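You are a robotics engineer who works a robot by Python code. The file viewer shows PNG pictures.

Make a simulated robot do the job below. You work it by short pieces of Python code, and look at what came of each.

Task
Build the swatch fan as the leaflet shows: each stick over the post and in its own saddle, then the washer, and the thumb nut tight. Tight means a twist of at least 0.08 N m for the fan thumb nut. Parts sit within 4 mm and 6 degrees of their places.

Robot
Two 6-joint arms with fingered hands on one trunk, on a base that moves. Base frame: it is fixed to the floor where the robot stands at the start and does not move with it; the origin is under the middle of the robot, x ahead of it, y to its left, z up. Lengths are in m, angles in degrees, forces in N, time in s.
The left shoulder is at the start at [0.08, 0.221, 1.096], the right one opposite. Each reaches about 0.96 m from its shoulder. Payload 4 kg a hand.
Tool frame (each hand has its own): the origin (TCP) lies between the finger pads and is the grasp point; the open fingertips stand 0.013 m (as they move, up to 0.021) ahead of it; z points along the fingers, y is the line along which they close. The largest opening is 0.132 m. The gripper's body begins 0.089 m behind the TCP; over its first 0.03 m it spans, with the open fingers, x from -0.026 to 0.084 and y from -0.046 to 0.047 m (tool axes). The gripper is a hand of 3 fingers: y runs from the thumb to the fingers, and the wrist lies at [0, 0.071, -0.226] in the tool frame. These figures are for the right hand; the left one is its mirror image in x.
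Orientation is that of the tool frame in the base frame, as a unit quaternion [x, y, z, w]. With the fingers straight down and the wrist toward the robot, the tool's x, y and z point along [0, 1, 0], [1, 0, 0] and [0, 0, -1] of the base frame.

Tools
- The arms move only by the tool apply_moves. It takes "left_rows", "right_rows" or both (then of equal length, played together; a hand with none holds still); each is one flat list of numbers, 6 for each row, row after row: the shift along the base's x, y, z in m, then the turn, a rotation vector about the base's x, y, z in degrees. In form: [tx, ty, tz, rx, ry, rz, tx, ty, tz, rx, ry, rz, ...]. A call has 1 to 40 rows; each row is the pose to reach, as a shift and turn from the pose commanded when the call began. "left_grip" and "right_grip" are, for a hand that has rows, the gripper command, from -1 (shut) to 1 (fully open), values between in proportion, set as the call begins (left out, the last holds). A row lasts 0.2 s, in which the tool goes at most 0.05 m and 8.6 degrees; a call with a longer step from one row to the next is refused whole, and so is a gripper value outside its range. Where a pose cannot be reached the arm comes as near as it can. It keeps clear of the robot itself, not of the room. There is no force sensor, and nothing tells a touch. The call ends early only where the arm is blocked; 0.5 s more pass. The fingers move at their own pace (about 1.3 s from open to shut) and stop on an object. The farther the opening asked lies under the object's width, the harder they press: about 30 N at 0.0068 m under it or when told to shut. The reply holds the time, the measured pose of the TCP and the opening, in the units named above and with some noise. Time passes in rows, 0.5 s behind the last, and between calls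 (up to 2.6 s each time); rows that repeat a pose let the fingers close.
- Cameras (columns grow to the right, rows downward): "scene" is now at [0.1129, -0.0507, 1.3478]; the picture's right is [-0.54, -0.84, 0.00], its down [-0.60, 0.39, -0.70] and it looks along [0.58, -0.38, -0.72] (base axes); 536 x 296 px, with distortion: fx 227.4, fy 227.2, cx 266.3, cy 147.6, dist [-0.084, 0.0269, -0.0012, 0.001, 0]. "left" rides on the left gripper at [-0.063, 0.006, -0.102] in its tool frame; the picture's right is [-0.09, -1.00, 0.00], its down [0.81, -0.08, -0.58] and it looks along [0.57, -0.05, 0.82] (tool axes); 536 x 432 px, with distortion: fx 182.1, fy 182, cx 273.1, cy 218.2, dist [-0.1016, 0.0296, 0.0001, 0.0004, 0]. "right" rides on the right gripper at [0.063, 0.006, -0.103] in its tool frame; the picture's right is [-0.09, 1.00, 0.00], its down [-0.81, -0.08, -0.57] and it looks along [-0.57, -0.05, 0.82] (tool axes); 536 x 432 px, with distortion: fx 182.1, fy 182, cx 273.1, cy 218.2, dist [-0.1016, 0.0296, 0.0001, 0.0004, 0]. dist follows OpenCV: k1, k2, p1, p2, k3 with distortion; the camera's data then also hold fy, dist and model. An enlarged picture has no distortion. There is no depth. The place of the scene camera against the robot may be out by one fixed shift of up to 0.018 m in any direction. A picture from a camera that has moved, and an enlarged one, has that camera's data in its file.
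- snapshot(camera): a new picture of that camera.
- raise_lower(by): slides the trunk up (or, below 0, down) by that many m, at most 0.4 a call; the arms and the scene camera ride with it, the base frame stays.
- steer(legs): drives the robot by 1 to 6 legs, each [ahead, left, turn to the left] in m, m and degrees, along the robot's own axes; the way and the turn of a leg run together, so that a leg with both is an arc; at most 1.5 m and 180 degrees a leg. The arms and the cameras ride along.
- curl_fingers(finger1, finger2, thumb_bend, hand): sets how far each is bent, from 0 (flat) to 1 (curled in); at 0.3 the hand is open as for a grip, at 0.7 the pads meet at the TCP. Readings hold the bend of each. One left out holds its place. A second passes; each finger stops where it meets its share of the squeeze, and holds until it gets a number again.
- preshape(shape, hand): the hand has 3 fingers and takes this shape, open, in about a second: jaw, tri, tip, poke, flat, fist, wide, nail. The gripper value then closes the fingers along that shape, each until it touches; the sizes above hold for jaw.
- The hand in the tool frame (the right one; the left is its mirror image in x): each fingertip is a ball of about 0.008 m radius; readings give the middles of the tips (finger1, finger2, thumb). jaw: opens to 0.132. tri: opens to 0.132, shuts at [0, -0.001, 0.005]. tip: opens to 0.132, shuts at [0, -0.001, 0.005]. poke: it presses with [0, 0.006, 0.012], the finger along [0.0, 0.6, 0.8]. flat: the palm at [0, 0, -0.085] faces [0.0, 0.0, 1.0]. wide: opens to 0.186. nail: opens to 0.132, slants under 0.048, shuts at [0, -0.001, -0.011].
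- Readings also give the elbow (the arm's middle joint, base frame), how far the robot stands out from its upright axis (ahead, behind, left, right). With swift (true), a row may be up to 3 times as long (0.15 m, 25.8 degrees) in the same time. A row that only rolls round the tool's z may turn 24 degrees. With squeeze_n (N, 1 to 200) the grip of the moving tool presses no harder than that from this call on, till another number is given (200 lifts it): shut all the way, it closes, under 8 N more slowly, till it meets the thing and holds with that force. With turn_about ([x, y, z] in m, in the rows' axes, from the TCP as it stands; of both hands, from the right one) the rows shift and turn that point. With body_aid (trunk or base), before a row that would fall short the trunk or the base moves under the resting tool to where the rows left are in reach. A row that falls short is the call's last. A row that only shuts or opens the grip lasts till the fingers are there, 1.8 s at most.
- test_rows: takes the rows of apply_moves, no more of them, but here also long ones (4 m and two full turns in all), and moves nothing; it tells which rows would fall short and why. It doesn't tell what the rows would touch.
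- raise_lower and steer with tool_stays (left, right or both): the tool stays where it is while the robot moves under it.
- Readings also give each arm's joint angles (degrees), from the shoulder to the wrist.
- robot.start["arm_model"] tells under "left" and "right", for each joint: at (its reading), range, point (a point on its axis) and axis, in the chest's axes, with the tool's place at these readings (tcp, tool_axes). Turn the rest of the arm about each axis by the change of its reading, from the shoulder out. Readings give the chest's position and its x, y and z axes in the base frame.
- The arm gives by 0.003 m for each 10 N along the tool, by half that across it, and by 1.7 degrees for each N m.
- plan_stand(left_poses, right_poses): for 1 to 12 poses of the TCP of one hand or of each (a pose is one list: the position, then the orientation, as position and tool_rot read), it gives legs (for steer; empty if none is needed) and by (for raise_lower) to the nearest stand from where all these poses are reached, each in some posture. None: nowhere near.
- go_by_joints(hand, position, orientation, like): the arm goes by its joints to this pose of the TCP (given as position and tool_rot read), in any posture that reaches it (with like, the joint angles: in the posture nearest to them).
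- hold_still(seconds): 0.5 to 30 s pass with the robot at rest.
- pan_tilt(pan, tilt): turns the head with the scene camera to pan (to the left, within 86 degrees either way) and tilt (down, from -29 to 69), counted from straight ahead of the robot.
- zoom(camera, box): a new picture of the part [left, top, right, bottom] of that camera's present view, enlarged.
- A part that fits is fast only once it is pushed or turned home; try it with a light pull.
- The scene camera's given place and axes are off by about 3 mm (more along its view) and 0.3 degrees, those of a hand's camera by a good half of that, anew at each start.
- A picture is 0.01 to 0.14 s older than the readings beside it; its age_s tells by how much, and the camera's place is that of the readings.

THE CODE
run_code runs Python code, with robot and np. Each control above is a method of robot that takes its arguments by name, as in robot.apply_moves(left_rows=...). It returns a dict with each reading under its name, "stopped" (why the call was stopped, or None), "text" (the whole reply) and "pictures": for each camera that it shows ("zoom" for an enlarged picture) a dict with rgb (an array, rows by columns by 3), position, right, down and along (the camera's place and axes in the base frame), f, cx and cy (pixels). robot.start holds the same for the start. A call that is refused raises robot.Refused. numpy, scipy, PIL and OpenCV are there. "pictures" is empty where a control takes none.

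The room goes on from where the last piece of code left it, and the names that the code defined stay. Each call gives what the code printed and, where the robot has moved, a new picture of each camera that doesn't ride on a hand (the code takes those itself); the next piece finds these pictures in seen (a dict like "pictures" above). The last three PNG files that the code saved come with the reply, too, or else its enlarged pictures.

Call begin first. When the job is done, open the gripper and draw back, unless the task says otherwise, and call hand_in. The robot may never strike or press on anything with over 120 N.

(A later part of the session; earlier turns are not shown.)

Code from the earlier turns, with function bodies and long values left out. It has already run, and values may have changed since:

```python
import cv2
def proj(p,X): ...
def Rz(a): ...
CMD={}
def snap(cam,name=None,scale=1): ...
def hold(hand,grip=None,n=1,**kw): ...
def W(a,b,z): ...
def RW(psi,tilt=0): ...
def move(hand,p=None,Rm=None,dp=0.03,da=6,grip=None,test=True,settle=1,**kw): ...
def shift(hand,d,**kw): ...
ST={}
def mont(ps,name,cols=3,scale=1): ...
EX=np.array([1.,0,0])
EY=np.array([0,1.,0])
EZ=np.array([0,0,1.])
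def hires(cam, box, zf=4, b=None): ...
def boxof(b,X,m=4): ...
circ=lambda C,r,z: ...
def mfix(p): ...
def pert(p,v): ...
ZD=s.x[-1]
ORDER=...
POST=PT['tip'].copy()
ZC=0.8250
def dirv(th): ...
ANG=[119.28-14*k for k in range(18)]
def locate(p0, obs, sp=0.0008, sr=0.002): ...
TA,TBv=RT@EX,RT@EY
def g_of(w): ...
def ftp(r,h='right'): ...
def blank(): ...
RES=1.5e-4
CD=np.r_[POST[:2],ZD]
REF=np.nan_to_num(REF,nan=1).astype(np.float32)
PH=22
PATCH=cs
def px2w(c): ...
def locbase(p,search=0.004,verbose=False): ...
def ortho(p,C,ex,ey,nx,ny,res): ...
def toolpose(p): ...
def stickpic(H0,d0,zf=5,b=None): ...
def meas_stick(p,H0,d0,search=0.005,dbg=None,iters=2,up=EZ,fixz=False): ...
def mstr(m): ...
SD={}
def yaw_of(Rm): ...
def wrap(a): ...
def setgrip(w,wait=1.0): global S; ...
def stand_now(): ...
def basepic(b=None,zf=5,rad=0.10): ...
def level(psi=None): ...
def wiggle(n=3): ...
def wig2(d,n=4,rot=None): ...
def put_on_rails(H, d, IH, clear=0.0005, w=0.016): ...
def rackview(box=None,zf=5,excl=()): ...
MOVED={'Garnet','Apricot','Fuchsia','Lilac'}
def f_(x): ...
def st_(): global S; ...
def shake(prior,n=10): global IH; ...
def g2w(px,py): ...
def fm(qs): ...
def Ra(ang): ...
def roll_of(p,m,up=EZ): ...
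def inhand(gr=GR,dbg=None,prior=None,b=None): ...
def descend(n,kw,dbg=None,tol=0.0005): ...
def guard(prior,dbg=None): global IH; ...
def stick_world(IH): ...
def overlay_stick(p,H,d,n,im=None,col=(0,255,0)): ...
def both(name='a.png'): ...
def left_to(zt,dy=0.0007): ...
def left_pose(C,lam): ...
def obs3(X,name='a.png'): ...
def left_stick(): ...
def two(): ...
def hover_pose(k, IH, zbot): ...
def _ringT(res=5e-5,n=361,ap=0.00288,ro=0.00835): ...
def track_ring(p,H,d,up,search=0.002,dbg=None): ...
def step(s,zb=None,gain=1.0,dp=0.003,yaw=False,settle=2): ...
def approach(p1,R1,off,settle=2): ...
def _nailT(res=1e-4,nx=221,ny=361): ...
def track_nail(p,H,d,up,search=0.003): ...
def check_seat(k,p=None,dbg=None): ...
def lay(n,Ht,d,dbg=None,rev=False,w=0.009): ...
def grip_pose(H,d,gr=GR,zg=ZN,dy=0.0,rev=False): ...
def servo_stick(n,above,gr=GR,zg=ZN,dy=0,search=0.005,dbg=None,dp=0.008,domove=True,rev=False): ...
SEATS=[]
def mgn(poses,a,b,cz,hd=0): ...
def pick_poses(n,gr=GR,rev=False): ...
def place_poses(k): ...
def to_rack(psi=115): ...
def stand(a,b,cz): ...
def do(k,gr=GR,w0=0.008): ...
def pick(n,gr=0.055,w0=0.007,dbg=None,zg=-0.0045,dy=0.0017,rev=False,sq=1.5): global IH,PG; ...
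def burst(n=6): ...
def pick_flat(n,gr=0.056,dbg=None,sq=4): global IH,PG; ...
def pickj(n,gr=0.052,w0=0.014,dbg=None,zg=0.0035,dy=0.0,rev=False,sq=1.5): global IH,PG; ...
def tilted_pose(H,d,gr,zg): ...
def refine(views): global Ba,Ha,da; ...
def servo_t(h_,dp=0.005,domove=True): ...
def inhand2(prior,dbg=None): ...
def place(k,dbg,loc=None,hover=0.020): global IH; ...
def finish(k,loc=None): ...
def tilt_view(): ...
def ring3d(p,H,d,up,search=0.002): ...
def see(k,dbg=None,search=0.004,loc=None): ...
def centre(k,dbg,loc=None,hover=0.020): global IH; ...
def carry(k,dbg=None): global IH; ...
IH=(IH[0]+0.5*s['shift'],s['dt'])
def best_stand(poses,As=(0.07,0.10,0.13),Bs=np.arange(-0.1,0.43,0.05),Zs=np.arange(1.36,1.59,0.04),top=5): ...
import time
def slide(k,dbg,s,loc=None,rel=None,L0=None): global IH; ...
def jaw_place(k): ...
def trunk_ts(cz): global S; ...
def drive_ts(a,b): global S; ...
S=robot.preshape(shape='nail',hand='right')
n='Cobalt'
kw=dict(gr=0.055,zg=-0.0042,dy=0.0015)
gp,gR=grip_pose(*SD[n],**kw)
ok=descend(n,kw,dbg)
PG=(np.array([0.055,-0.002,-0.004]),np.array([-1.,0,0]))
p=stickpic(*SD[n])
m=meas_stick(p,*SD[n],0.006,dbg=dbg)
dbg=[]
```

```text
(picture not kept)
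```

```python
dbg=[]
carry(9); s=centre(9,dbg); slide(9,dbg,s)
mont(dbg,'a.png',2,0.5); blank()
```

```text
in hand2 [50.97 -2.1   3.09] yaw 0.87 sc 1.48 1.31
  n48 sh [ 0.1 -0. ] sc 1.3 1.2 dL 0.3 roll 1| e [-0.31  0.16] tip 18.9 tcp 61.3 yaw -0.2
  n50 sh [-0.2  0. ] sc 1.4 1.1 dL -0.0 roll 1| e [ 0.53 -1.25] tip 1.2 tcp 43.3 yaw 0.2
  n50 sh [-0. -0.] sc 1.4 1.2 dL -0.1 roll 1| e [-0.15 -0.95] tip 3.1 tcp 45.0 yaw 0.2
  n49 sh [-0.1  0.1] sc 1.4 1.1 dL -0.2 roll 1| e [-0.37 -0.99] tip 1.2 tcp 43.0 yaw 0.2
  n49 sh [ 0.1 -0.1] sc 1.4 1.2 dL -0.1 roll 1| e [ 0.2 -0.9] tip 2.0 tcp 43.9 yaw 0.2
  n49 sh [-0. -0.] sc 1.3 1.2 dL -0.1 roll 1| e [0.39 0.32] tip 2.3 tcp 44.2 yaw 0.2
  n49 sh [-0. -0.] sc 1.4 1.1 dL -0.9 roll 2| e [-1.35 -0.05] tip -1.4 tcp 39.7 yaw 0.1
  n49 sh [0.1 0.1] sc 1.3 1.2 dL -0.1 roll 1| e [-0.11  0.31] tip -4.9 tcp 36.9 yaw 0.1
  n50 sh [0.2 0. ] sc 1.1 1.2 dL 0.1 roll 1| e [-0.22 -0.11] tip -9.4 tcp 32.6 yaw 0.1
  n49 sh [ 0.1 -0. ] sc 0.9 1.2 dL 0.0 roll 1| e [-0.2   0.09] tip -14.7 tcp 27.3 yaw 0.2
  n49 sh [0.  0.1] sc 0.9 1.2 dL 0.0 roll 1| e [ 0.47 -0.02] tip -19.0 tcp 22.9 yaw 0.3
  n47 sh [0.1 0.1] sc 0.9 1.1 dL 0.1 roll 1| e [0.06 0.29] tip -22.9 tcp 19.1 yaw 0.3
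  n47 sh [0.  0.1] sc 0.9 1.2 dL 0.0 roll 1| e [-0.03 -0.06] tip -24.6 tcp 17.4 yaw 0.4
  seat check Cobalt: ring off [ 0.  -0.5] nail off [ 0.1 -0.6] sc 0.92 1.27
at 1748 s; pictures: scene, b.png, a.png, n.png
```

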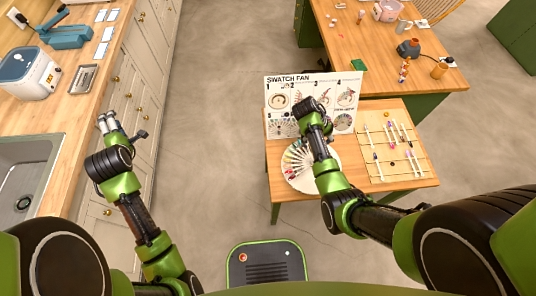

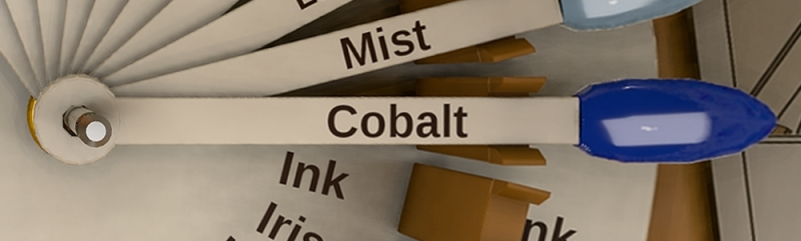

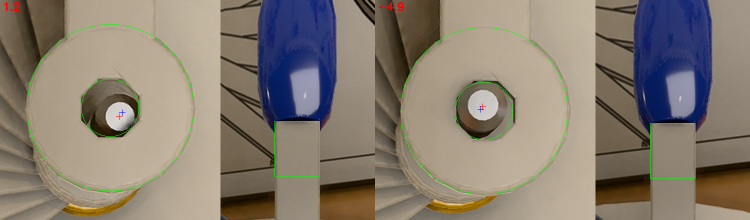

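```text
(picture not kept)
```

```python
ST.pop('Cobalt',None)
print(len(SEATS)); print(CD,EX,EY)
SP=[]
def add_patches(k,p):
    d=dirv(ANG[k]); n=0
    for r in np.arange(0.034,0.082,0.003):
        C=np.r_[POST[:2],ZC+0.0025*(k+1)]+d*r
        t=ortho(p,C,EX,EY,2*PH+1,2*PH+1,RES)[...,1].astype(np.float32)
        g=cv2.GaussianBlur(t,(0,0),1); gx,gy=np.gradient(g); ev=np.linalg.eigvalsh([[np.mean(gx*gx),np.mean(gx*gy)],[np.mean(gx*gy),np.mean(gy*gy)]])
        if ev[0]>25 and (t<80).mean()>0.12: SP.append((C,t,k)); n+=1
    return n
DP=[(px2w(np.array([c],float))[0],REF[c[1]-PH:c[1]+PH+1,c[0]-PH:c[0]+PH+1].copy(),-1) for c in PATCH]
def locall(p,search=0.004,verbose=False,PP=None):
    PP=(DP+SP) if PP is None else PP; Hh,Ww=p['rgb'].shape[:2]
    for it,sr_ in enumerate((search,0.0008)):
        s_=int(sr_/RES); w=2*(PH+s_)+1; A=[];B=[];Xs=[];Ys=[]; uvs=proj(p,np.array([q[0] for q in PP]))
        for (C,t,k),uv in zip(PP,uvs):
            if not(10<uv[0]<Ww-10 and 10<uv[1]<Hh-10): continue
            win=ortho(p,C,EX,EY,w,w,RES)[...,1].astype(np.float32)
            if win.mean()<5: continue
            m=cv2.matchTemplate(win,t,cv2.TM_CCOEFF_NORMED); j,i=np.unravel_index(m.argmax(),m.shape)
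            if m[j,i]<0.86 or i in(0,2*s_) or j in(0,2*s_): continue
            dx=(m[j,i-1]-m[j,i+1])/(2*(m[j,i-1]-2*m[j,i]+m[j,i+1])); dy=(m[j-1,i]-m[j+1,i])/(2*(m[j-1,i]-2*m[j,i]+m[j+1,i]))
            c=np.array([(C-CD)@EX,-(C-CD)@EY])/RES; dd=np.array([i+dx-s_,j+dy-s_])
            A.append(c);B.append(c+dd);Xs.append(C);Ys.append(C+EX*dd[0]*RES-EY*dd[1]*RES)
        if len(A)<6: return None,len(A)
        _,inl=cv2.estimateAffinePartial2D(np.array(A),np.array(B),method=cv2.RANSAC,ransacReprojThreshold=5 if it==0 else 2); inl=inl.ravel()>0
        if inl.sum()<6: return None,int(inl.sum())
        uv=proj(p,np.array(Ys)[inl]); X_=np.array(Xs)[inl]
        v,e=locate(p,[(p,u,x_) for u,x_ in zip(uv,X_)],sp=max(0.002,sr_),sr=0.002 if it==0 else 0.001); p=pert(p,v)
        if verbose: print(inl.sum(),len(A),(v*1e3).round(2),np.sqrt((e**2).mean()).round(2))
    return p,int(inl.sum())
for i in range(1,6): print(ORDER[10-i],add_patches(10-i,SEATS[-i]))
move('right',CMD['right'][0]+np.array([0.0,0.0,0.01]),Rz(-20)@CMD['right'][1],settle=2)
p=basepic(rad=0.085)
for nm,PP in(('disc',DP),('sticks',SP),('all',None)):
    t0=time.time(); q,n_=locall(p,verbose=True,PP=PP); print(nm,n_,None if q is None else (np.round(np.array(q['position'])-p['position'],5)*1e3, (proj(q,POST)[0]).round(1)),round(time.time()-t0,2))
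blank()
```

```text
9
[ 0.5876 -0.1655  0.8154] [1. 0. 0.] [0. 1. 0.]
Cobalt 10
Mist 6
Lagoon 8
Forest 10
Sage 6
49 50 [ 0.43  1.35 -0.82  0.03 -0.01  1.59] 0.16
50 50 [-0.03  0.01  0.04  0.05 -0.11  0.07] 0.13
disc 50 (array([ 0.4 ,  1.36, -0.78]), array([420. , 705.7])) 0.57
40 40 [ 0.37  1.27 -0.8   0.46 -0.59  0.32] 0.28
40 40 [-0.02 -0.02  0.    0.09 -0.12 -0.  ] 0.25
sticks 40 (array([ 0.34,  1.26, -0.8 ]), array([420.1, 705.6])) 0.15
89 90 [ 0.41  1.13 -0.77  1.   -0.22  1.24] 0.26
90 90 [ 0.   -0.02  0.02  0.11  0.02  0.01] 0.24
all 90 (array([ 0.41,  1.11, -0.75]), array([420.3, 705. ])) 0.71
at 1749 s; pictures: scene, n.png
```

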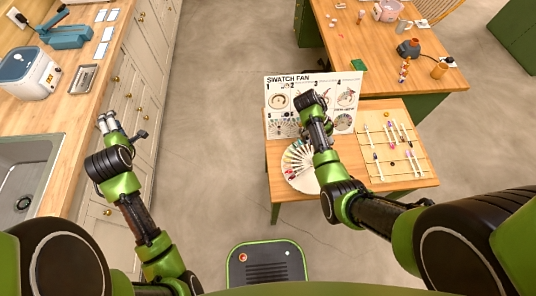

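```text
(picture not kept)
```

```python
locbase0=locbase; locbase=locall
_finish=finish
def finish(k,loc=None):
    _finish(k,loc); print('  patches',add_patches(k,SEATS[-1])); ST.pop(ORDER[k],None)
for st in((0.123,0.292,1.53),(0.123,0.292,1.555),(0.123,0.35,1.54)):
    print(st,round(mgn(pick_poses('Ink',0.052),*st),1),round(mgn(jaw_place(10),*st),1))
dbg=[]
to_rack(88); stand(0.123,0.292,1.55)
pickj('Ink',gr=0.052,w0=0.014,dbg=dbg)
mont(dbg,'a.png',1,0.5); blank()
```

```text
(0.123, 0.292, 1.53) 22.1 9.6
(0.123, 0.292, 1.555) 18.0 13.2
(0.123, 0.35, 1.54) 14.7 15.2
  H [ 0.514  -0.2467  0.818 ] th -0.26 L 94.08 w 8.88 hd 6.04 n 79 off -0.03 sc 98 | err tool [0.8  0.07 0.47] rot [0.11 0.03 0.06]
  w 5.7 gap 7.0 [[12.9, 10.6, 5.0], [-12.7, 12.2, 4.6], [0.4, -11.9, 3.9]][0.68, 0.67, 0.68]
  in hand: hole [52.21 -3.13  6.12] yaw 3.01 roll 1.9 w 9.08 hd 6.22 n 57 off -0.01
Traceback (most recent call last):
  File "code155", line 9, in <module>
    pickj('Ink',gr=0.052,w0=0.014,dbg=dbg)
    ~~~~~^^^^^^^^^^^^^^^^^^^^^^^^^^^^^^^^^
  File "code108", line 25, in pickj
    r=shift('right',[0,0,0.012],dp=0.003,settle=2); print(' ',ftp(r)); guard(PG,dbg); PG=(IH[0].copy(),IH[1].copy())
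                                                                       ~~~~~^^^^^^^^
  File "code70", line 3, in guard
    IH=inhand(prior=prior,dbg=dbg); assert abs(IH[0][2]-prior[0][2])<0.003 and abs(IH[0][1]-prior[0][1])<0.004,'stick lost?'
                                           ^^^^^^^^^^^^^^^^^^^^^^^^^^^^^^^^^^^^^^^^^^^^^^^^^^^^^^^^^^^^^^^^^^^
AssertionError: stick lost?
at 1767 s; pictures: scene, 6036_zoom.png, 6037_zoom.png, 6038_zoom.png
```

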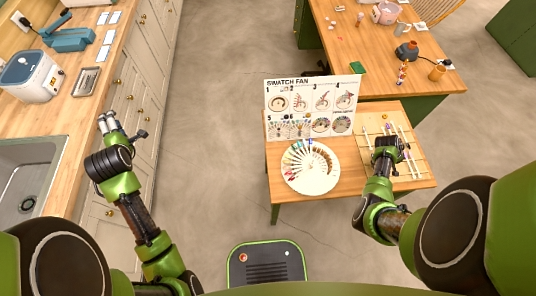

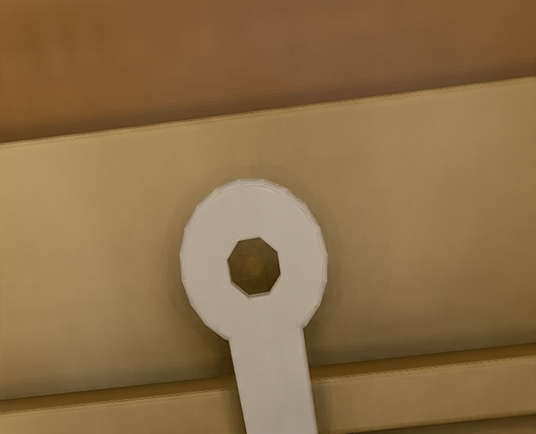

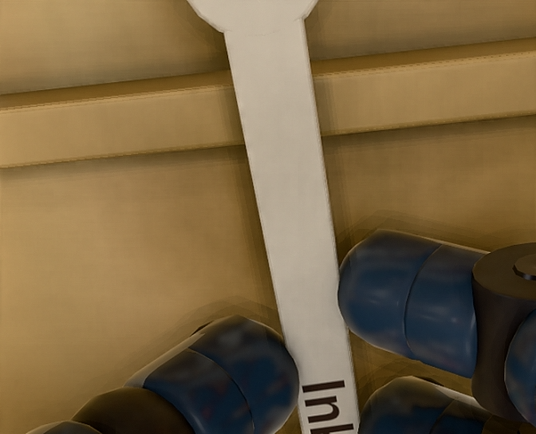

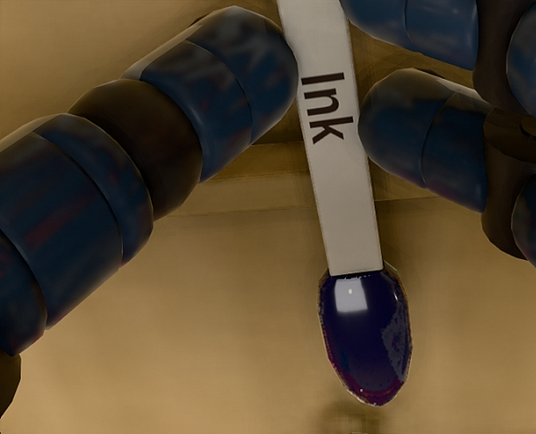

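```python
dbg=[]
shift('right',[0,0,-0.0115],dp=0.003,settle=2); setgrip(0.016,0.8); shift('right',[0,0,0.02],dp=0.005,settle=2)
pickj('Ink',gr=0.053,w0=0.014,dbg=dbg)
mont(dbg,'a.png',1,0.5); blank()
```

```text
H [ 0.5123 -0.2494  0.8193] th 2.57 L 94.13 w 8.89 hd 6.06 n 79 off 0.02 sc 104 | err tool [-0.24 -0.06 -0.36] rot [ 0.13 -0.03  0.02]
  w 8.5 gap 7.9 [[12.1, 11.2, 5.1], [-12.3, 10.7, 5.3], [0.1, -13.3, 4.1]][0.68, 0.68, 0.67]
  in hand: hole [52.61 -0.19  3.22] yaw -0.73 roll 1.1 w 8.94 hd 6.10 n 69 off 0.01
at 1785 s; pictures: scene, a.png, n.png
```

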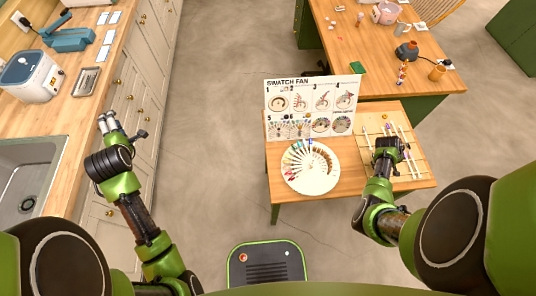

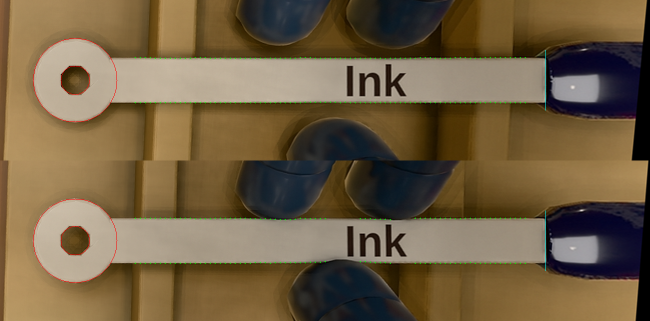

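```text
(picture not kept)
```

```python
dbg=[]
carry(10); s=centre(10,dbg); slide(10,dbg,s)
mont(dbg,'a.png',2,0.5); blank()
```

```text
in hand2 [52.66 -0.2   3.28] yaw -0.73 sc 1.48 1.25
  n79 sh [-0.3  0.1] sc 1.3 1.1 dL -0.9 roll 3| e [ 2.09 -2.2 ] tip 20.2 tcp 58.9 yaw -0.7
  n65 sh [ 0.3 -0. ] sc 1.3 1.2 dL -0.6 roll 3| e [-2.3   1.92] tip 1.7 tcp 40.7 yaw 0.3
  n66 sh [-0. -0.] sc 1.4 1.2 dL -0.7 roll 3| e [-1.66  0.76] tip 2.1 tcp 40.9 yaw 0.3
  n68 sh [-0.3  0. ] sc 1.3 1.1 dL -0.9 roll 3| e [-0.25 -0.57] tip 2.0 tcp 40.6 yaw 0.3
  n68 sh [ 0.1 -0. ] sc 1.3 1.2 dL -0.9 roll 3| e [-0.24 -0.33] tip 2.3 tcp 41.0 yaw 0.3
  n68 sh [0.1 0.1] sc 1.4 1.2 dL -0.7 roll 3| e [-0.17  0.87] tip -1.2 tcp 37.6 yaw 0.3
  n66 sh [0.  0.1] sc 1.3 1.2 dL -0.8 roll 3| e [0.59 0.33] tip -4.8 tcp 33.9 yaw 0.3
  n64 sh [-0.2  0.5] sc 1.1 1.1 dL -1.3 roll 3| e [-0.48  0.16] tip -8.9 tcp 29.3 yaw 0.8
  n63 sh [ 0.1 -0.2] sc 1.1 1.1 dL -1.0 roll 3| e [0.11 0.12] tip -13.7 tcp 24.8 yaw -0.1
  n62 sh [0.  0.1] sc 0.9 1.1 dL -1.1 roll 3| e [0.04 0.36] tip -18.4 tcp 19.8 yaw 0.0
  n62 sh [ 0.  -0.1] sc 0.9 1.1 dL -1.1 roll 3| e [-0.22 -0.06] tip -20.8 tcp 17.6 yaw -0.1
  seat check Ink: ring off [-0.  -0.4] nail off [-0.3 -0.6] sc 0.93 1.26
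  patches 4
at 1809 s; pictures: scene, b.png, a.png, n.png
```

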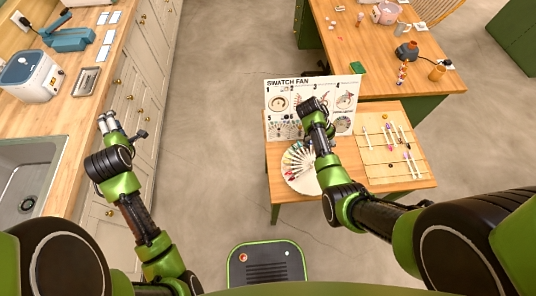

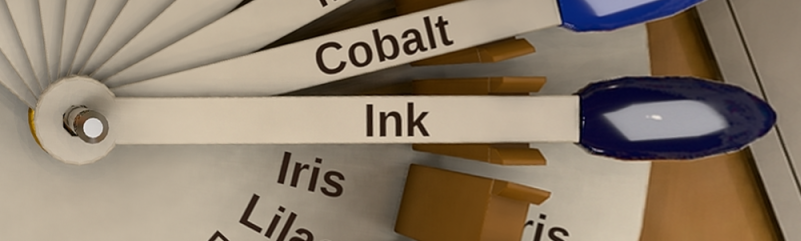

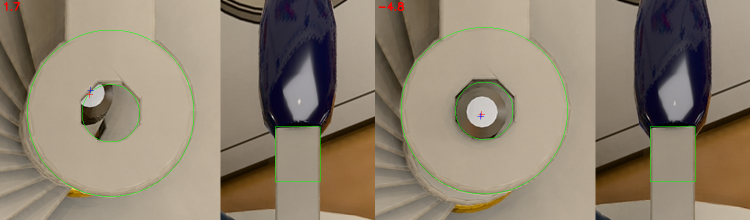

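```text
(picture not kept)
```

```python
def restand(a,b,cz,go=True):
    a0,b0,_=stand_now(); z0=S['chest position'][2]; wp=[CMD['right']]
    def pm(path): return min(mgn(wp,*(np.array(u)+(np.array(v)-u)*t)) for u,v in zip(path[:-1],path[1:]) for t in(0.33,0.66,1))
    m1=pm([(a0,b0,z0),(a0,b0,cz),(a,b,cz)]); m2=pm([(a0,b0,z0),(a,b,z0),(a,b,cz)]); print('  margins trunk first %.0f, drive first %.0f'%(m1,m2))
    assert max(m1,m2)>3
    if not go: return
    if m1>m2: trunk_ts(cz); drive_ts(a,b)
    else: drive_ts(a,b); trunk_ts(cz)
dbg=[]
to_rack(90); move('right',W(0.58,-0.21,0.89),RW(90))
restand(0.123,0.13,1.42)
pickj('Iris',gr=0.050,w0=0.012,dbg=dbg)
mont(dbg,'a.png',1,0.5); blank()
```

```text
margins trunk first 16, drive first 16
  stand [0.12 0.13 0.2 ] tcp [ 0.5822 -0.2086  0.8895]
  chest [0.1632, 0.0769, 1.4193] tcp [ 0.5812 -0.2086  0.8922]
  H [ 0.6791 -0.3794  0.8194] th 0.65 L 94.08 w 8.87 hd 6.07 n 79 off 0.00 sc 107 | err tool [-0.01  0.35 -0.32] rot [-0.14  0.1  -0.04]
  w 8.8 gap 8.1 [[12.2, 12.0, 4.4], [-12.6, 10.9, 4.4], [-0.5, -12.9, 4.0]][0.68, 0.69, 0.67]
  in hand: hole [49.88  1.25  3.44] yaw -2.63 roll 1.6 w 8.94 hd 6.12 n 70 off 0.02
at 1835 s; pictures: scene, a.png, n.png
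```

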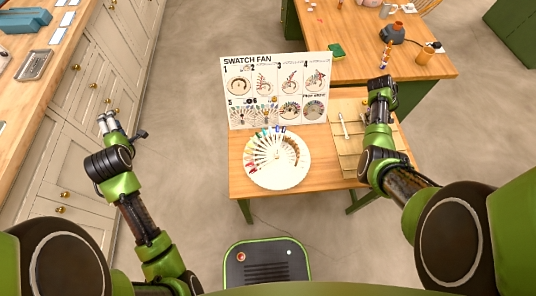

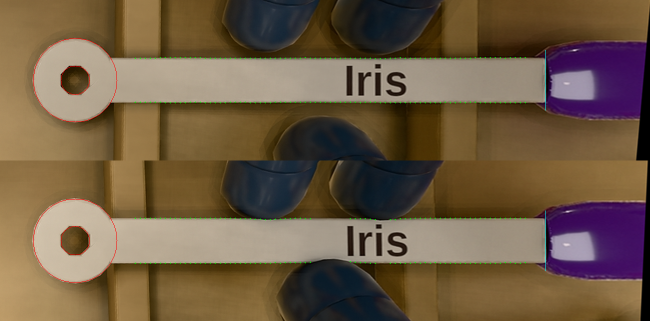

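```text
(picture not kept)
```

```python
shift('right',[0,0,0.012],dp=0.008)
move('right',W(0.57,-0.217,0.855),RW(88),dp=0.02,da=5); inhand2(IH)
for st in((0.123,0.35,1.56),(0.123,0.39,1.56),(0.123,0.39,1.58),(0.09,0.39,1.56),(0.09,0.39,1.53),(0.06,0.39,1.53)):
    print(st,round(mgn([CMD['right']],*st),1),round(mgn([(W(0.57,-0.16,0.908),RW(70))],*st),1),[round(mgn(jaw_place(k),*st),1) for k in(11,12,13,14)])
blank()
```

```text
in hand2 [50.    1.32  3.21] yaw -2.60 sc 1.45 1.19
(0.123, 0.35, 1.56) 20.8 28.9 [np.float64(11.8), np.float64(6.0), np.float64(0.8), -99]
(0.123, 0.39, 1.56) 16.8 26.3 [np.float64(14.8), np.float64(8.9), np.float64(3.5), -99]
(0.123, 0.39, 1.58) 12.8 23.9 [np.float64(13.9), np.float64(12.4), np.float64(7.2), np.float64(2.7)]
(0.09, 0.39, 1.56) 11.3 22.5 [np.float64(10.3), np.float64(8.4), np.float64(6.9), np.float64(2.3)]
(0.09, 0.39, 1.53) 17.2 26.0 [np.float64(12.5), np.float64(6.6), np.float64(1.2), -99]
(0.06, 0.39, 1.53) 11.9 22.2 [np.float64(8.7), np.float64(6.3), np.float64(5.0), np.float64(0.3)]
at 1839 s; pictures: scene, n.png
```

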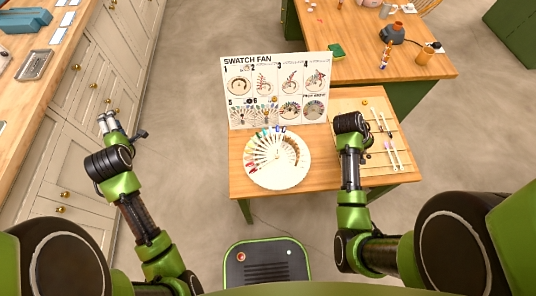

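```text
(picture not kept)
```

```python
def carry2(k,psi=None):
    psi0=yaw_of(CMD['right'][1]); psi1=ANG[k]+90; mid=psi0+wrap(psi1-psi0)*0.5 if psi is None else psi
    move('right',W(0.57,-0.16,0.908),RW(mid),dp=0.02,da=5)
restand(0.123,0.38,1.56); h,dt=inhand2(IH); assert abs(h[2]-IH[0][2])<0.0012
dbg=[]
carry2(11); s=centre(11,dbg); slide(11,dbg,s)
mont(dbg,'a.png',2,0.5); blank()
```

```text
margins trunk first 18, drive first 18
  stand [0.125 0.373 0.9  ] tcp [ 0.572  -0.2186  0.8527]
  chest [0.2528, 0.3061, 1.5599] tcp [ 0.572  -0.2183  0.8522]
  in hand2 [49.88  1.35  3.44] yaw -2.69 sc 1.48 1.20
  n73 sh [-0.3  0.1] sc 1.3 1.2 dL -0.2 roll 3| e [-0.88 -2.08] tip 20.1 tcp 57.0 yaw -0.1
  n66 sh [ 0.1 -0. ] sc 1.3 1.3 dL -0.2 roll 3| e [0.33 0.39] tip 1.6 tcp 38.5 yaw -0.1
  n65 sh [0.1 0.1] sc 1.4 1.2 dL -0.0 roll 3| e [-0.06  0.39] tip -2.4 tcp 34.9 yaw 0.0
numpy/_core/fromnumeric.py:3860: RuntimeWarning: Mean of empty slice.
  return _methods._mean(a, axis=axis, dtype=dtype,
numpy/_core/_methods.py:144: RuntimeWarning: invalid value encountered in scalar divide
  ret = ret.dtype.type(ret / rcount)
  n66 sh [0.5 0.8] sc 0.7 0.4 dL -2.9 roll nan| e [-0.92 -0.5 ] tip -3.0 tcp 31.2 yaw -0.8
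Traceback (most recent call last):
  File "code160", line 6, in <module>
    carry2(11); s=centre(11,dbg); slide(11,dbg,s)
                                  ~~~~~^^^^^^^^^^
  File "code138", line 15, in slide
    assert s1['dL']>-0.006 and np.abs(s1['shift']).max()<0.0025 and s1['sc2']>0.4 and s1['sc']>0.35 and abs(s1['roll'])<11,'stick moved in hand'
           ^^^^^^^^^^^^^^^^^^^^^^^^^^^^^^^^^^^^^^^^^^^^^^^^^^^^^^^^^^^^^^^^^^^^^^^^^^^^^^^^^^^^^^^^^^^^^^^^^^^^^^^^^^^^^^^
AssertionError: stick moved in hand
at 1855 s; pictures: scene, 6386_zoom.png, 6387_zoom.png, 6388_zoom.png
```

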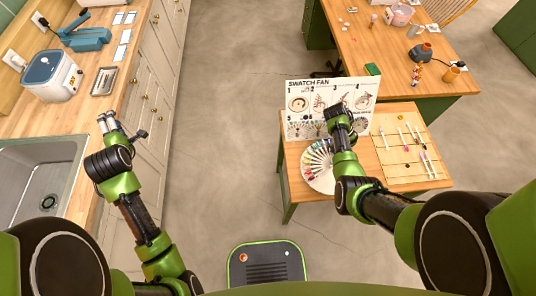

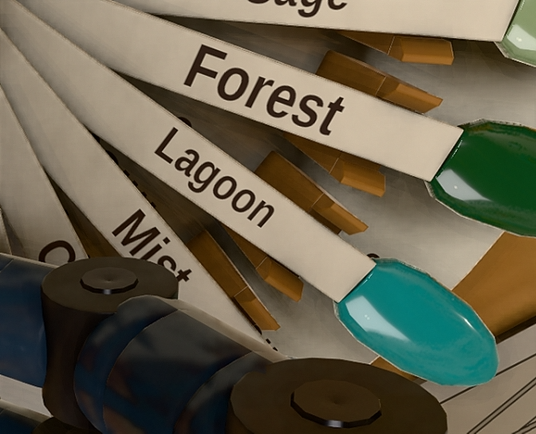

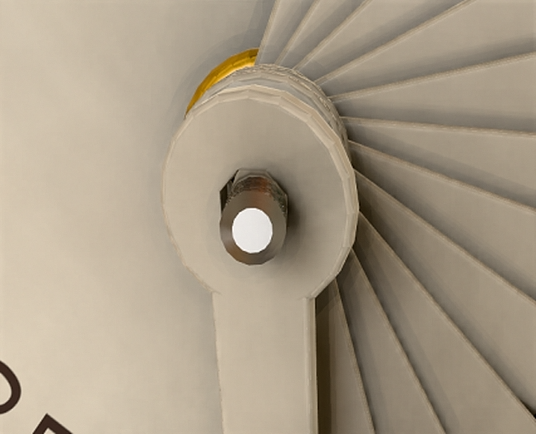

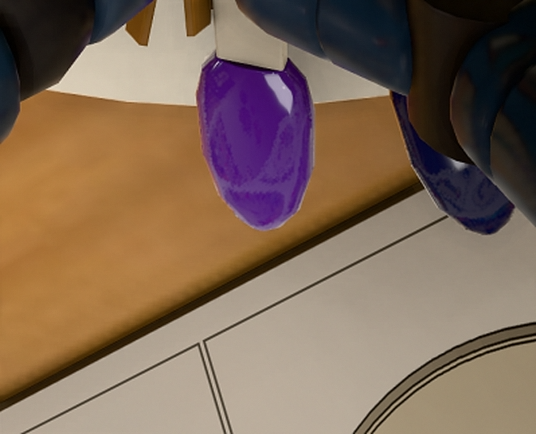

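```python
print(ftp(S))
move('right',CMD['right'][0]*[1,1,0]+EZ*0.915,dp=0.005); setgrip(0.06,0.5)
k=11; b=snap('right'); d=dirv(ANG[k]); p=mfix(hires('right',boxof(b,circ(POST,0.085,ZD)+[POST+d*0.135-EZ*0.06,POST+d*0.135]),5,b)); p,n=locbase(p,0.004)
d2=[]; check_seat(k,p,d2); mont(d2,'b.png',1,1.0); mont([p],'a.png',1,0.6); blank()
```

```text
w 0.0 gap -2.6 [[11.7, 6.6, 5.2], [-12.9, 4.9, 4.9], [0.0, -8.0, 3.8]][0.7, 0.71, 0.7]
  seat check Iris: ring off [0.8  1.35] nail off [ 0.6 -1.4] sc 0.83 0.95
at 1858 s; pictures: scene, b.png, a.png, n.png
```

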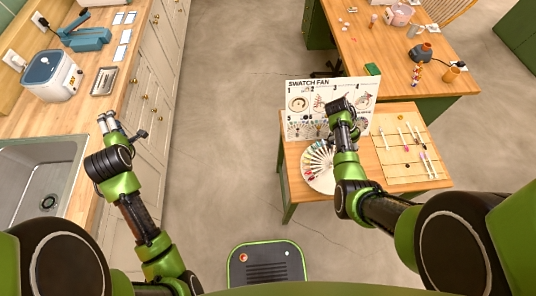

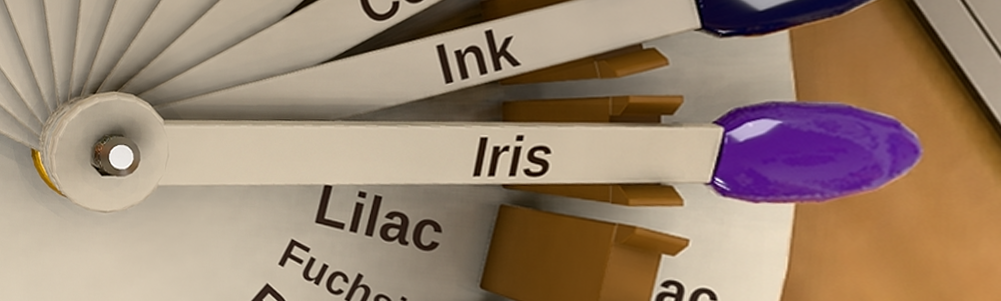

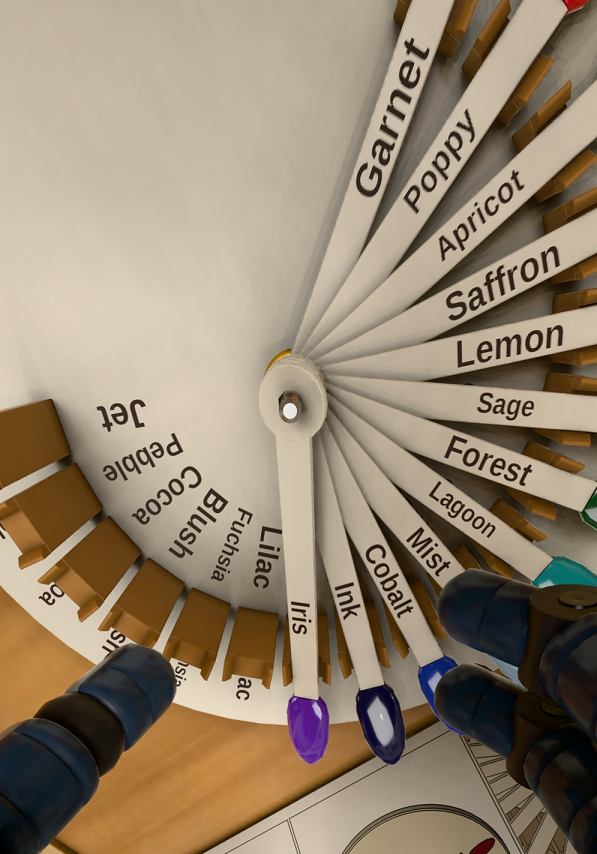

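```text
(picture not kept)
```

```python
P0=p; p0,R0=CMD['right']; views=[P0]; ims=[]
for off in(-0.085,):
    move('right',p0+R0[:,1]*off,settle=2)
    b=snap('right'); q=mfix(hires('right',boxof(b,circ(POST,0.085,ZD)+[POST+d*0.135-EZ*0.06,POST+d*0.135]),6,b)); q,n=locbase(q,0.004); print(n); views.append(q)
    ex=np.cross(d,EZ)
    ims.append(ortho(q,np.r_[POST[:2],0.862]+d*0.05,d,EZ,1100,500,1.3e-4))
mont(ims,'a.png',1); blank()
```

```text
106
at 1859 s; pictures: scene, a.png, n.png
```

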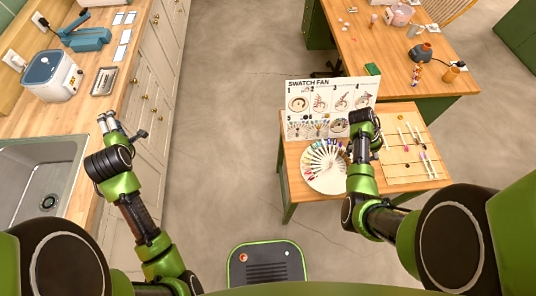

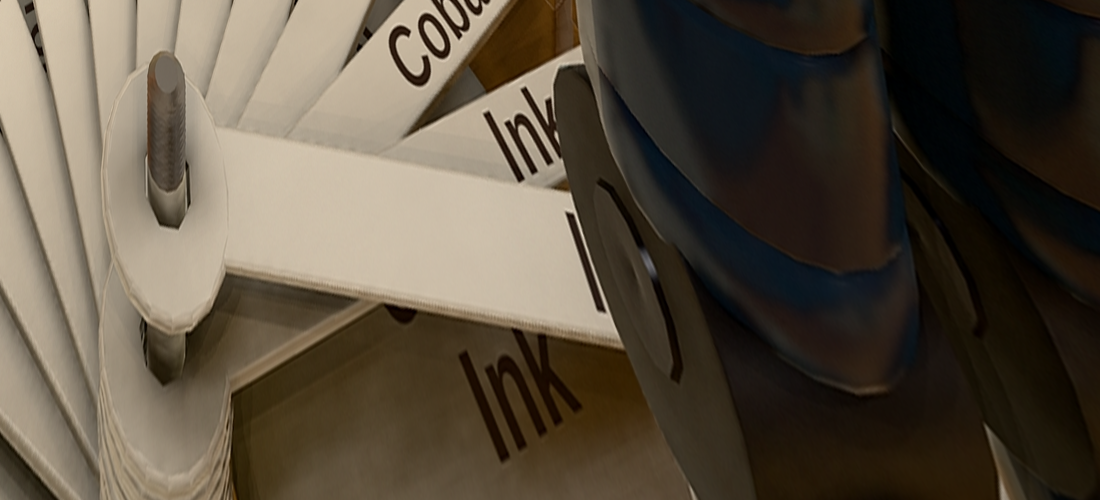

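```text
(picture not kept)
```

```python
def ring_z(p,k,zs=np.arange(0.850,0.884,0.001)):
    # height at which the ring's centre comes nearest to the post's axis
    d=dirv(ANG[k]); cp=np.array(p['position']); X,sc,o,c=track_ring(p,np.r_[POST[:2],0.862],d,EZ,0.004)
    best=min((np.linalg.norm((cp+(X-cp)*(z-cp[2])/(X[2]-cp[2])-POST)[:2]),z) for z in zs); return best[1],best[0],sc,o
def view_post(zf=5):
    b=snap('right'); p=basepic(b,rad=0.085); p,n=locbase(p,0.004); return p
k=11; d=dirv(ANG[k]); Rm=RW(ANG[k]+90); tgt=np.r_[POST[:2],0.0]+d*0.038
move('right',tgt+EZ*0.915,Rm,grip=g_of(0.0),settle=6,squeeze_n=4); setgrip(0.0,1.0); print(ftp(S))
ims=[]
for z in(0.897,0.888):
    p=view_post(); tp,tR=toolpose(p); move('right',CMD['right'][0]+(tgt+EZ*z-tp),dp=0.004,settle=2)
    p=view_post(); tp,tR=toolpose(p); rz=ring_z(p,k); print((tR.T@(tp-tgt)*1e3).round(1),np.round(rz[:3],4))
    ims.append(np.ascontiguousarray(np.rot90(ortho(p,np.r_[POST[:2],0.866]+d*0.04,np.cross(d,EZ),d,301,801,1.5e-4),-1)))
mont(ims,'a.png',1); blank()
```

```text
w 0.0 gap -7.0 [[11.7, 4.7, 5.5], [-12.2, 5.0, 4.1], [0.2, -4.5, 2.9]][0.71, 0.71, 0.7]
[   0.3   -3.7 -897.7] [0.873  0.0003 0.6464]
[   1.7   -4.1 -887.6] [0.872  0.0002 0.6339]
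at 1866 s; pictures: scene, a.png, n.png
```

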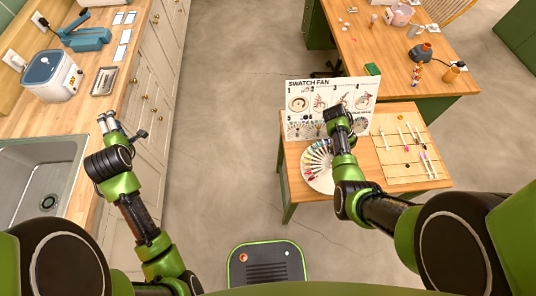

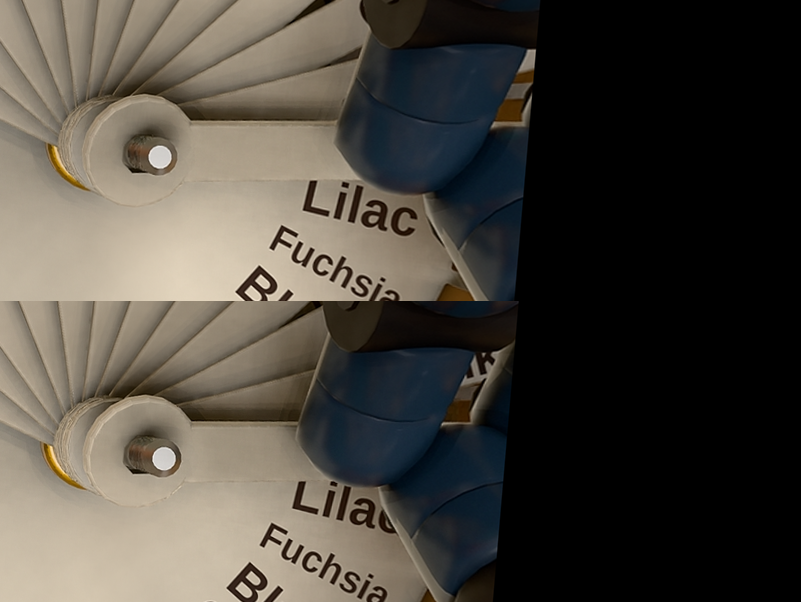

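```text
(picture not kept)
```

```python
ims=[]
for i in range(4):
    shift('right',[0,0,-0.002],dp=0.002,settle=2)
    p=view_post(); tp,tR=toolpose(p); rz=ring_z(p,k); print('tcp %.4f cmd %.4f'%(tp[2],CMD['right'][0][2]),np.round(rz[:3],4),ftp(S))
    ims.append(np.ascontiguousarray(np.rot90(ortho(p,np.r_[POST[:2],0.866]+d*0.02,np.cross(d,EZ),d,251,481,1.5e-4),-1)))
    if rz[0]<0.858: break
mont(ims,'a.png',2); blank()
```

```text
tcp 0.8857 cmd 0.8868 [0.872  0.0003 0.6228] w 0.0 gap -7.0 [[11.7, 4.7, 5.5], [-12.2, 5.0, 4.1], [0.2, -4.5, 2.9]][0.71, 0.71, 0.7]
tcp 0.8837 cmd 0.8848 [0.872  0.0002 0.6161] w 0.0 gap -7.0 [[11.7, 4.7, 5.5], [-12.2, 5.0, 4.1], [0.2, -4.5, 2.9]][0.71, 0.71, 0.7]
tcp 0.8819 cmd 0.8828 [0.854  0.0002 0.6785] w 0.0 gap -9.8 [[11.5, 3.7, 4.8], [-12.1, 4.1, 3.9], [0.6, -2.6, 3.2]][0.72, 0.72, 0.7]
at 1872 s; pictures: scene, a.png, n.png
```

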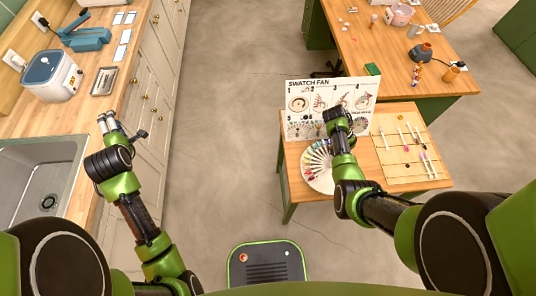

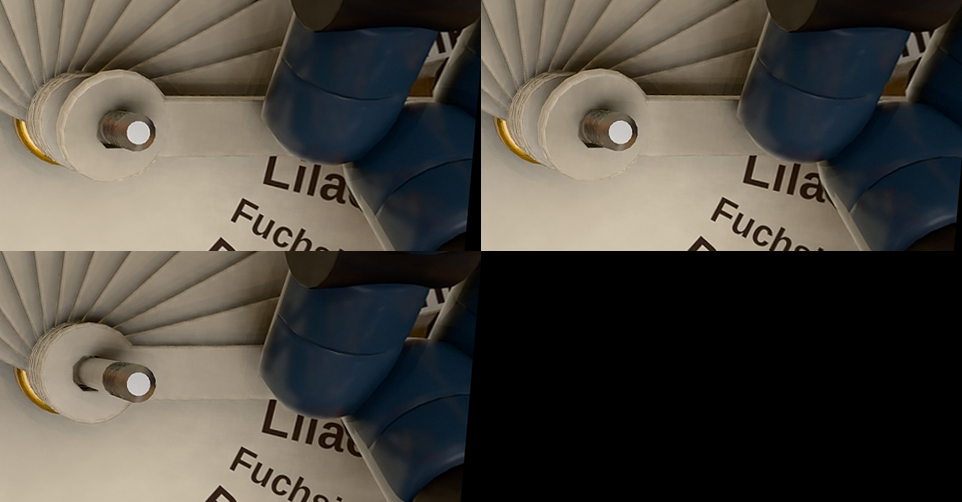

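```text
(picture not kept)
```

```python
move('right',np.r_[POST[:2],0.915]+d*0.052,dp=0.008); 
def seatcheck(k):
    setgrip(0.06,0.5)
    b=snap('right'); d=dirv(ANG[k]); p=mfix(hires('right',boxof(b,circ(POST,0.085,ZD)+[POST+d*0.135-EZ*0.06,POST+d*0.135]),5,b)); p,n=locbase(p,0.004)
    d2=[]; check_seat(k,p,d2); mont(d2,'b.png',1,0.8); return p
p=seatcheck(11); SEATS.append(p); print(add_patches(11,p)); ST.pop('Iris',None); blank()
```

```text
seat check Iris: ring off [-0.1 -0.5] nail off [-0.5 -0.6] sc 0.91 1.25
4
at 1878 s; pictures: scene, b.png, n.png
```

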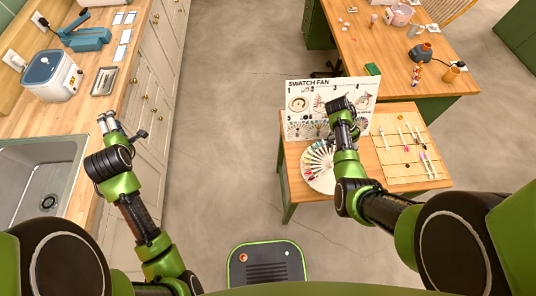

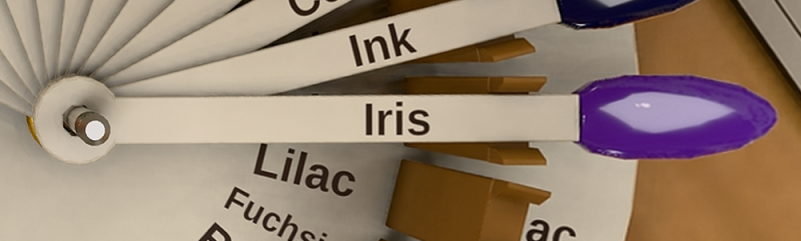

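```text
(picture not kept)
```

```python
for st in((0.123,0.2,1.5),(0.123,0.15,1.5),(0.123,0.15,1.53),(0.123,0.1,1.53)): print(st,round(mgn(pick_poses('Lilac',0.052),*st),1))
dbg=[]
move('right',W(0.57,-0.16,0.915),RW(75),grip=g_of(0.016)); move('right',W(0.57,-0.21,0.89),RW(90))
restand(0.123,0.15,1.51)
pickj('Lilac',gr=0.052,w0=0.014,dbg=dbg)
mont(dbg,'a.png',1,0.5); blank()
```

```text
(0.123, 0.2, 1.5) 20.5
(0.123, 0.15, 1.5) 24.9
(0.123, 0.15, 1.53) 20.7
(0.123, 0.1, 1.53) 24.3
  margins trunk first 26, drive first 26
  stand [ 0.123  0.149 -0.1  ] tcp [ 0.5718 -0.2092  0.8893]
  chest [0.1682, 0.0974, 1.5127] tcp [ 0.5718 -0.209   0.8897]
  H [ 0.5127 -0.41    0.8185] th 0.54 L 94.10 w 8.88 hd 6.11 n 79 off 0.04 sc 108 | err tool [ 0.45 -0.04 -0.11] rot [0.17 0.   0.28]
  w 7.8 gap 7.6 [[11.5, 12.0, 4.6], [-11.7, 11.9, 5.0], [0.7, -12.0, 3.6]][0.68, 0.68, 0.67]
  in hand: hole [52.48 -0.28  2.82] yaw -0.17 roll 2.5 w 8.91 hd 6.07 n 67 off -0.02
at 1903 s; pictures: scene, a.png, n.png
```

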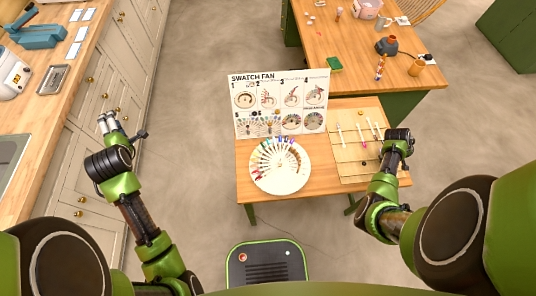

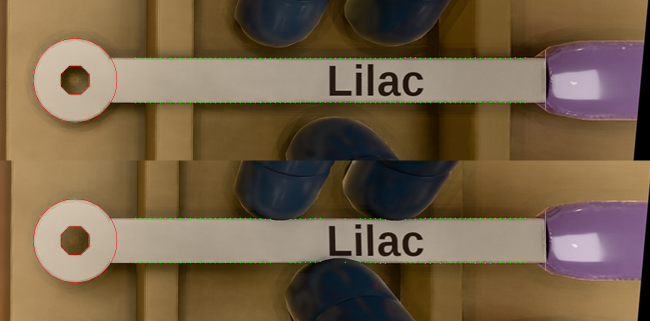

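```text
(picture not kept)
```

```python
shift('right',[0,0,0.012],dp=0.008)
move('right',W(0.57,-0.217,0.855),RW(80),dp=0.02,da=5); inhand2(IH)
restand(0.123,0.40,1.575); h,dt=inhand2(IH); assert abs(h[2]-IH[0][2])<0.0012
dbg=[]
carry2(12); s=centre(12,dbg); slide(12,dbg,s)
mont(dbg,'a.png',2,0.5); blank()
```

```text
in hand2 [52.42 -0.29  2.88] yaw -0.17 sc 1.47 1.11
  margins trunk first 10, drive first 10
  stand [ 0.115  0.405 -0.4  ] tcp [ 0.5706 -0.2201  0.8536]
  chest [0.2575, 0.329, 1.5756] tcp [ 0.5706 -0.22    0.8533]
  in hand2 [52.37 -0.29  2.94] yaw -0.17 sc 1.48 1.13
  n72 sh [-0.2 -0. ] sc 1.3 1.3 dL -0.1 roll 3| e [-3.18 -1.82] tip 20.7 tcp 54.8 yaw -0.1
  n69 sh [ 0. -0.] sc 1.3 1.2 dL -0.2 roll 3| e [ 1.11 -0.38] tip 2.1 tcp 36.1 yaw -0.2
  n69 sh [ 0. -0.] sc 1.3 1.2 dL -0.2 roll 4| e [ 1.33 -0.26] tip 2.4 tcp 36.4 yaw -0.2
  n65 sh [ 0.1 -0. ] sc 1.3 1.2 dL -0.1 roll 3| e [-0.06  0.67] tip 1.3 tcp 35.3 yaw -0.2
  n67 sh [0. 0.] sc 1.3 1.2 dL -0.2 roll 3| e [0.03 0.08] tip 2.1 tcp 36.1 yaw -0.2
  n67 sh [0. 0.] sc 1.3 1.2 dL -0.1 roll 3| e [-0.03  0.35] tip -1.5 tcp 32.4 yaw -0.2
  n72 sh [1.3 0.4] sc 0.6 0.3 dL -3.1 roll -55| e [-0.97 -0.67] tip -1.8 tcp 29.2 yaw -0.4
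Traceback (most recent call last):
  File "code167", line 5, in <module>
    carry2(12); s=centre(12,dbg); slide(12,dbg,s)
                                  ~~~~~^^^^^^^^^^
  File "code138", line 15, in slide
    assert s1['dL']>-0.006 and np.abs(s1['shift']).max()<0.0025 and s1['sc2']>0.4 and s1['sc']>0.35 and abs(s1['roll'])<11,'stick moved in hand'
           ^^^^^^^^^^^^^^^^^^^^^^^^^^^^^^^^^^^^^^^^^^^^^^^^^^^^^^^^^^^^^^^^^^^^^^^^^^^^^^^^^^^^^^^^^^^^^^^^^^^^^^^^^^^^^^^
AssertionError: stick moved in hand
at 1926 s; pictures: scene, 6677_zoom.png, 6678_zoom.png, 6679_zoom.png
```

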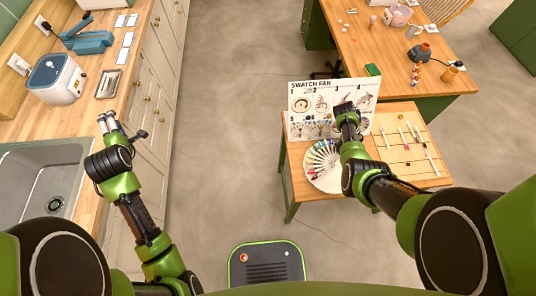

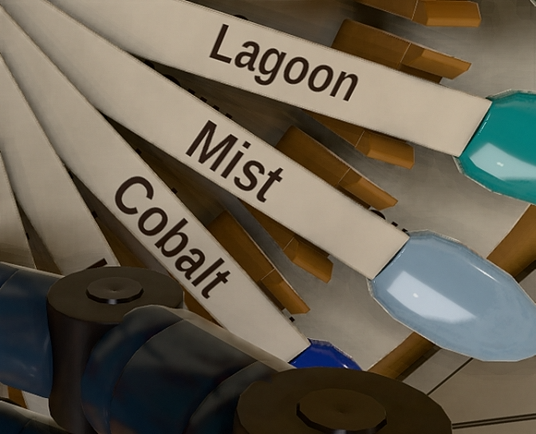

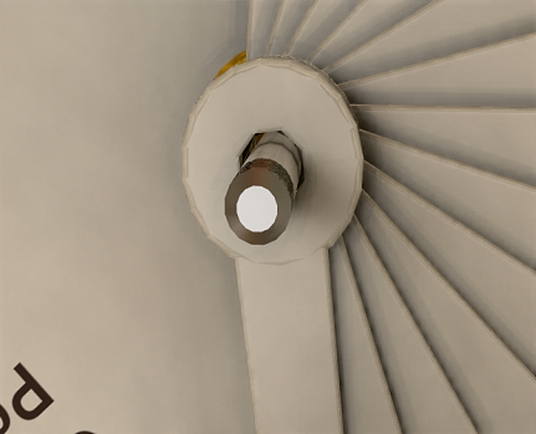

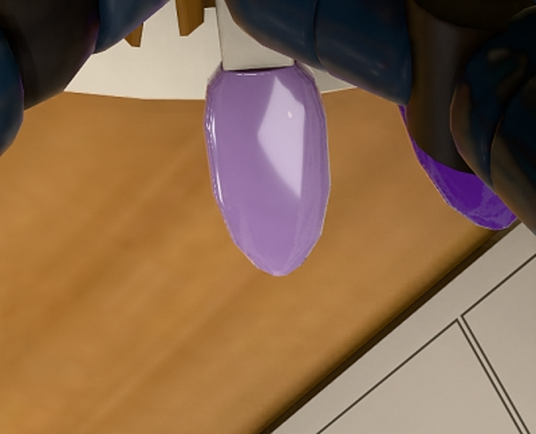

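```python
print(S['text']); print(CMD['right'][0])
move('right',CMD['right'][0]*[1,1,0]+EZ*0.912,dp=0.005)
p=seatcheck(12); blank()
```

```text
time_s: 1925.6
left_position: [0.9017, 0.54, 1.2404]
left_tool_rot: [0.506, 0.545, 0.489, 0.456]
left_gripper_width: 0.0149
left_shape: jaw
left_bend: [0.65, 0.65, 0.65]
left_fingertips: [[-0.0115, 0.0161, 0.0054], [0.012, 0.0176, 0.0057], [-0.0001, -0.0176, 0.0043]]
left_joint angles: [24.7, -12.5, 0.0, 131.8, -0.3, -75.2, 0.6]
left_elbow: [0.3652, 0.5049, 1.203]
right_position: [0.6068, -0.2147, 0.8867]
right_tool_rot: [0.57, 0.822, 0.0, -0.002]
right_gripper_width: 0.0
right_shape: jaw
right_bend: [0.71, 0.71, 0.71]
right_fingertips: [[0.0119, 0.0059, 0.0046], [-0.0117, 0.0061, 0.0049], [-0.0005, -0.0069, 0.0025]]
right_joint angles: [13.3, 25.4, 0.0, 46.9, -32.0, -96.9, -51.7]
right_elbow: [0.4136, -0.0106, 1.2532]
right joints allow a turn about the tool's z of: [230.0, -110.0]
trunk travel left (down, up): [-0.828, 0.012]
robot x, y, heading: [0.2527, 0.3368, -21.4]
stands out: [0.632, 0.29, 0.453, 0.429]
chest position: [0.2589, 0.3301, 1.5752]
chest axes: [[0.9327, -0.3606, -0.002], [0.3606, 0.9327, 0.0002], [0.0018, -0.0009, 1.0]]
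head pan, tilt: [-5.0, 62.0]
[ 0.6052 -0.2171  0.8837]
  seat check Lilac: ring off [-0.15 -0.4 ] nail off [-0.8 -0.7] sc 0.90 1.19
at 1929 s; pictures: scene, b.png, n.png
```

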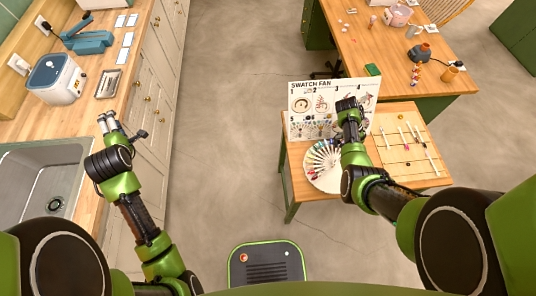

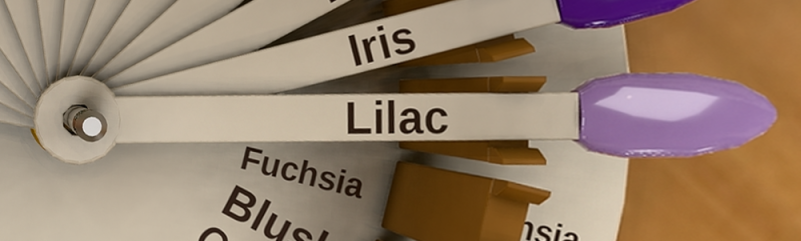

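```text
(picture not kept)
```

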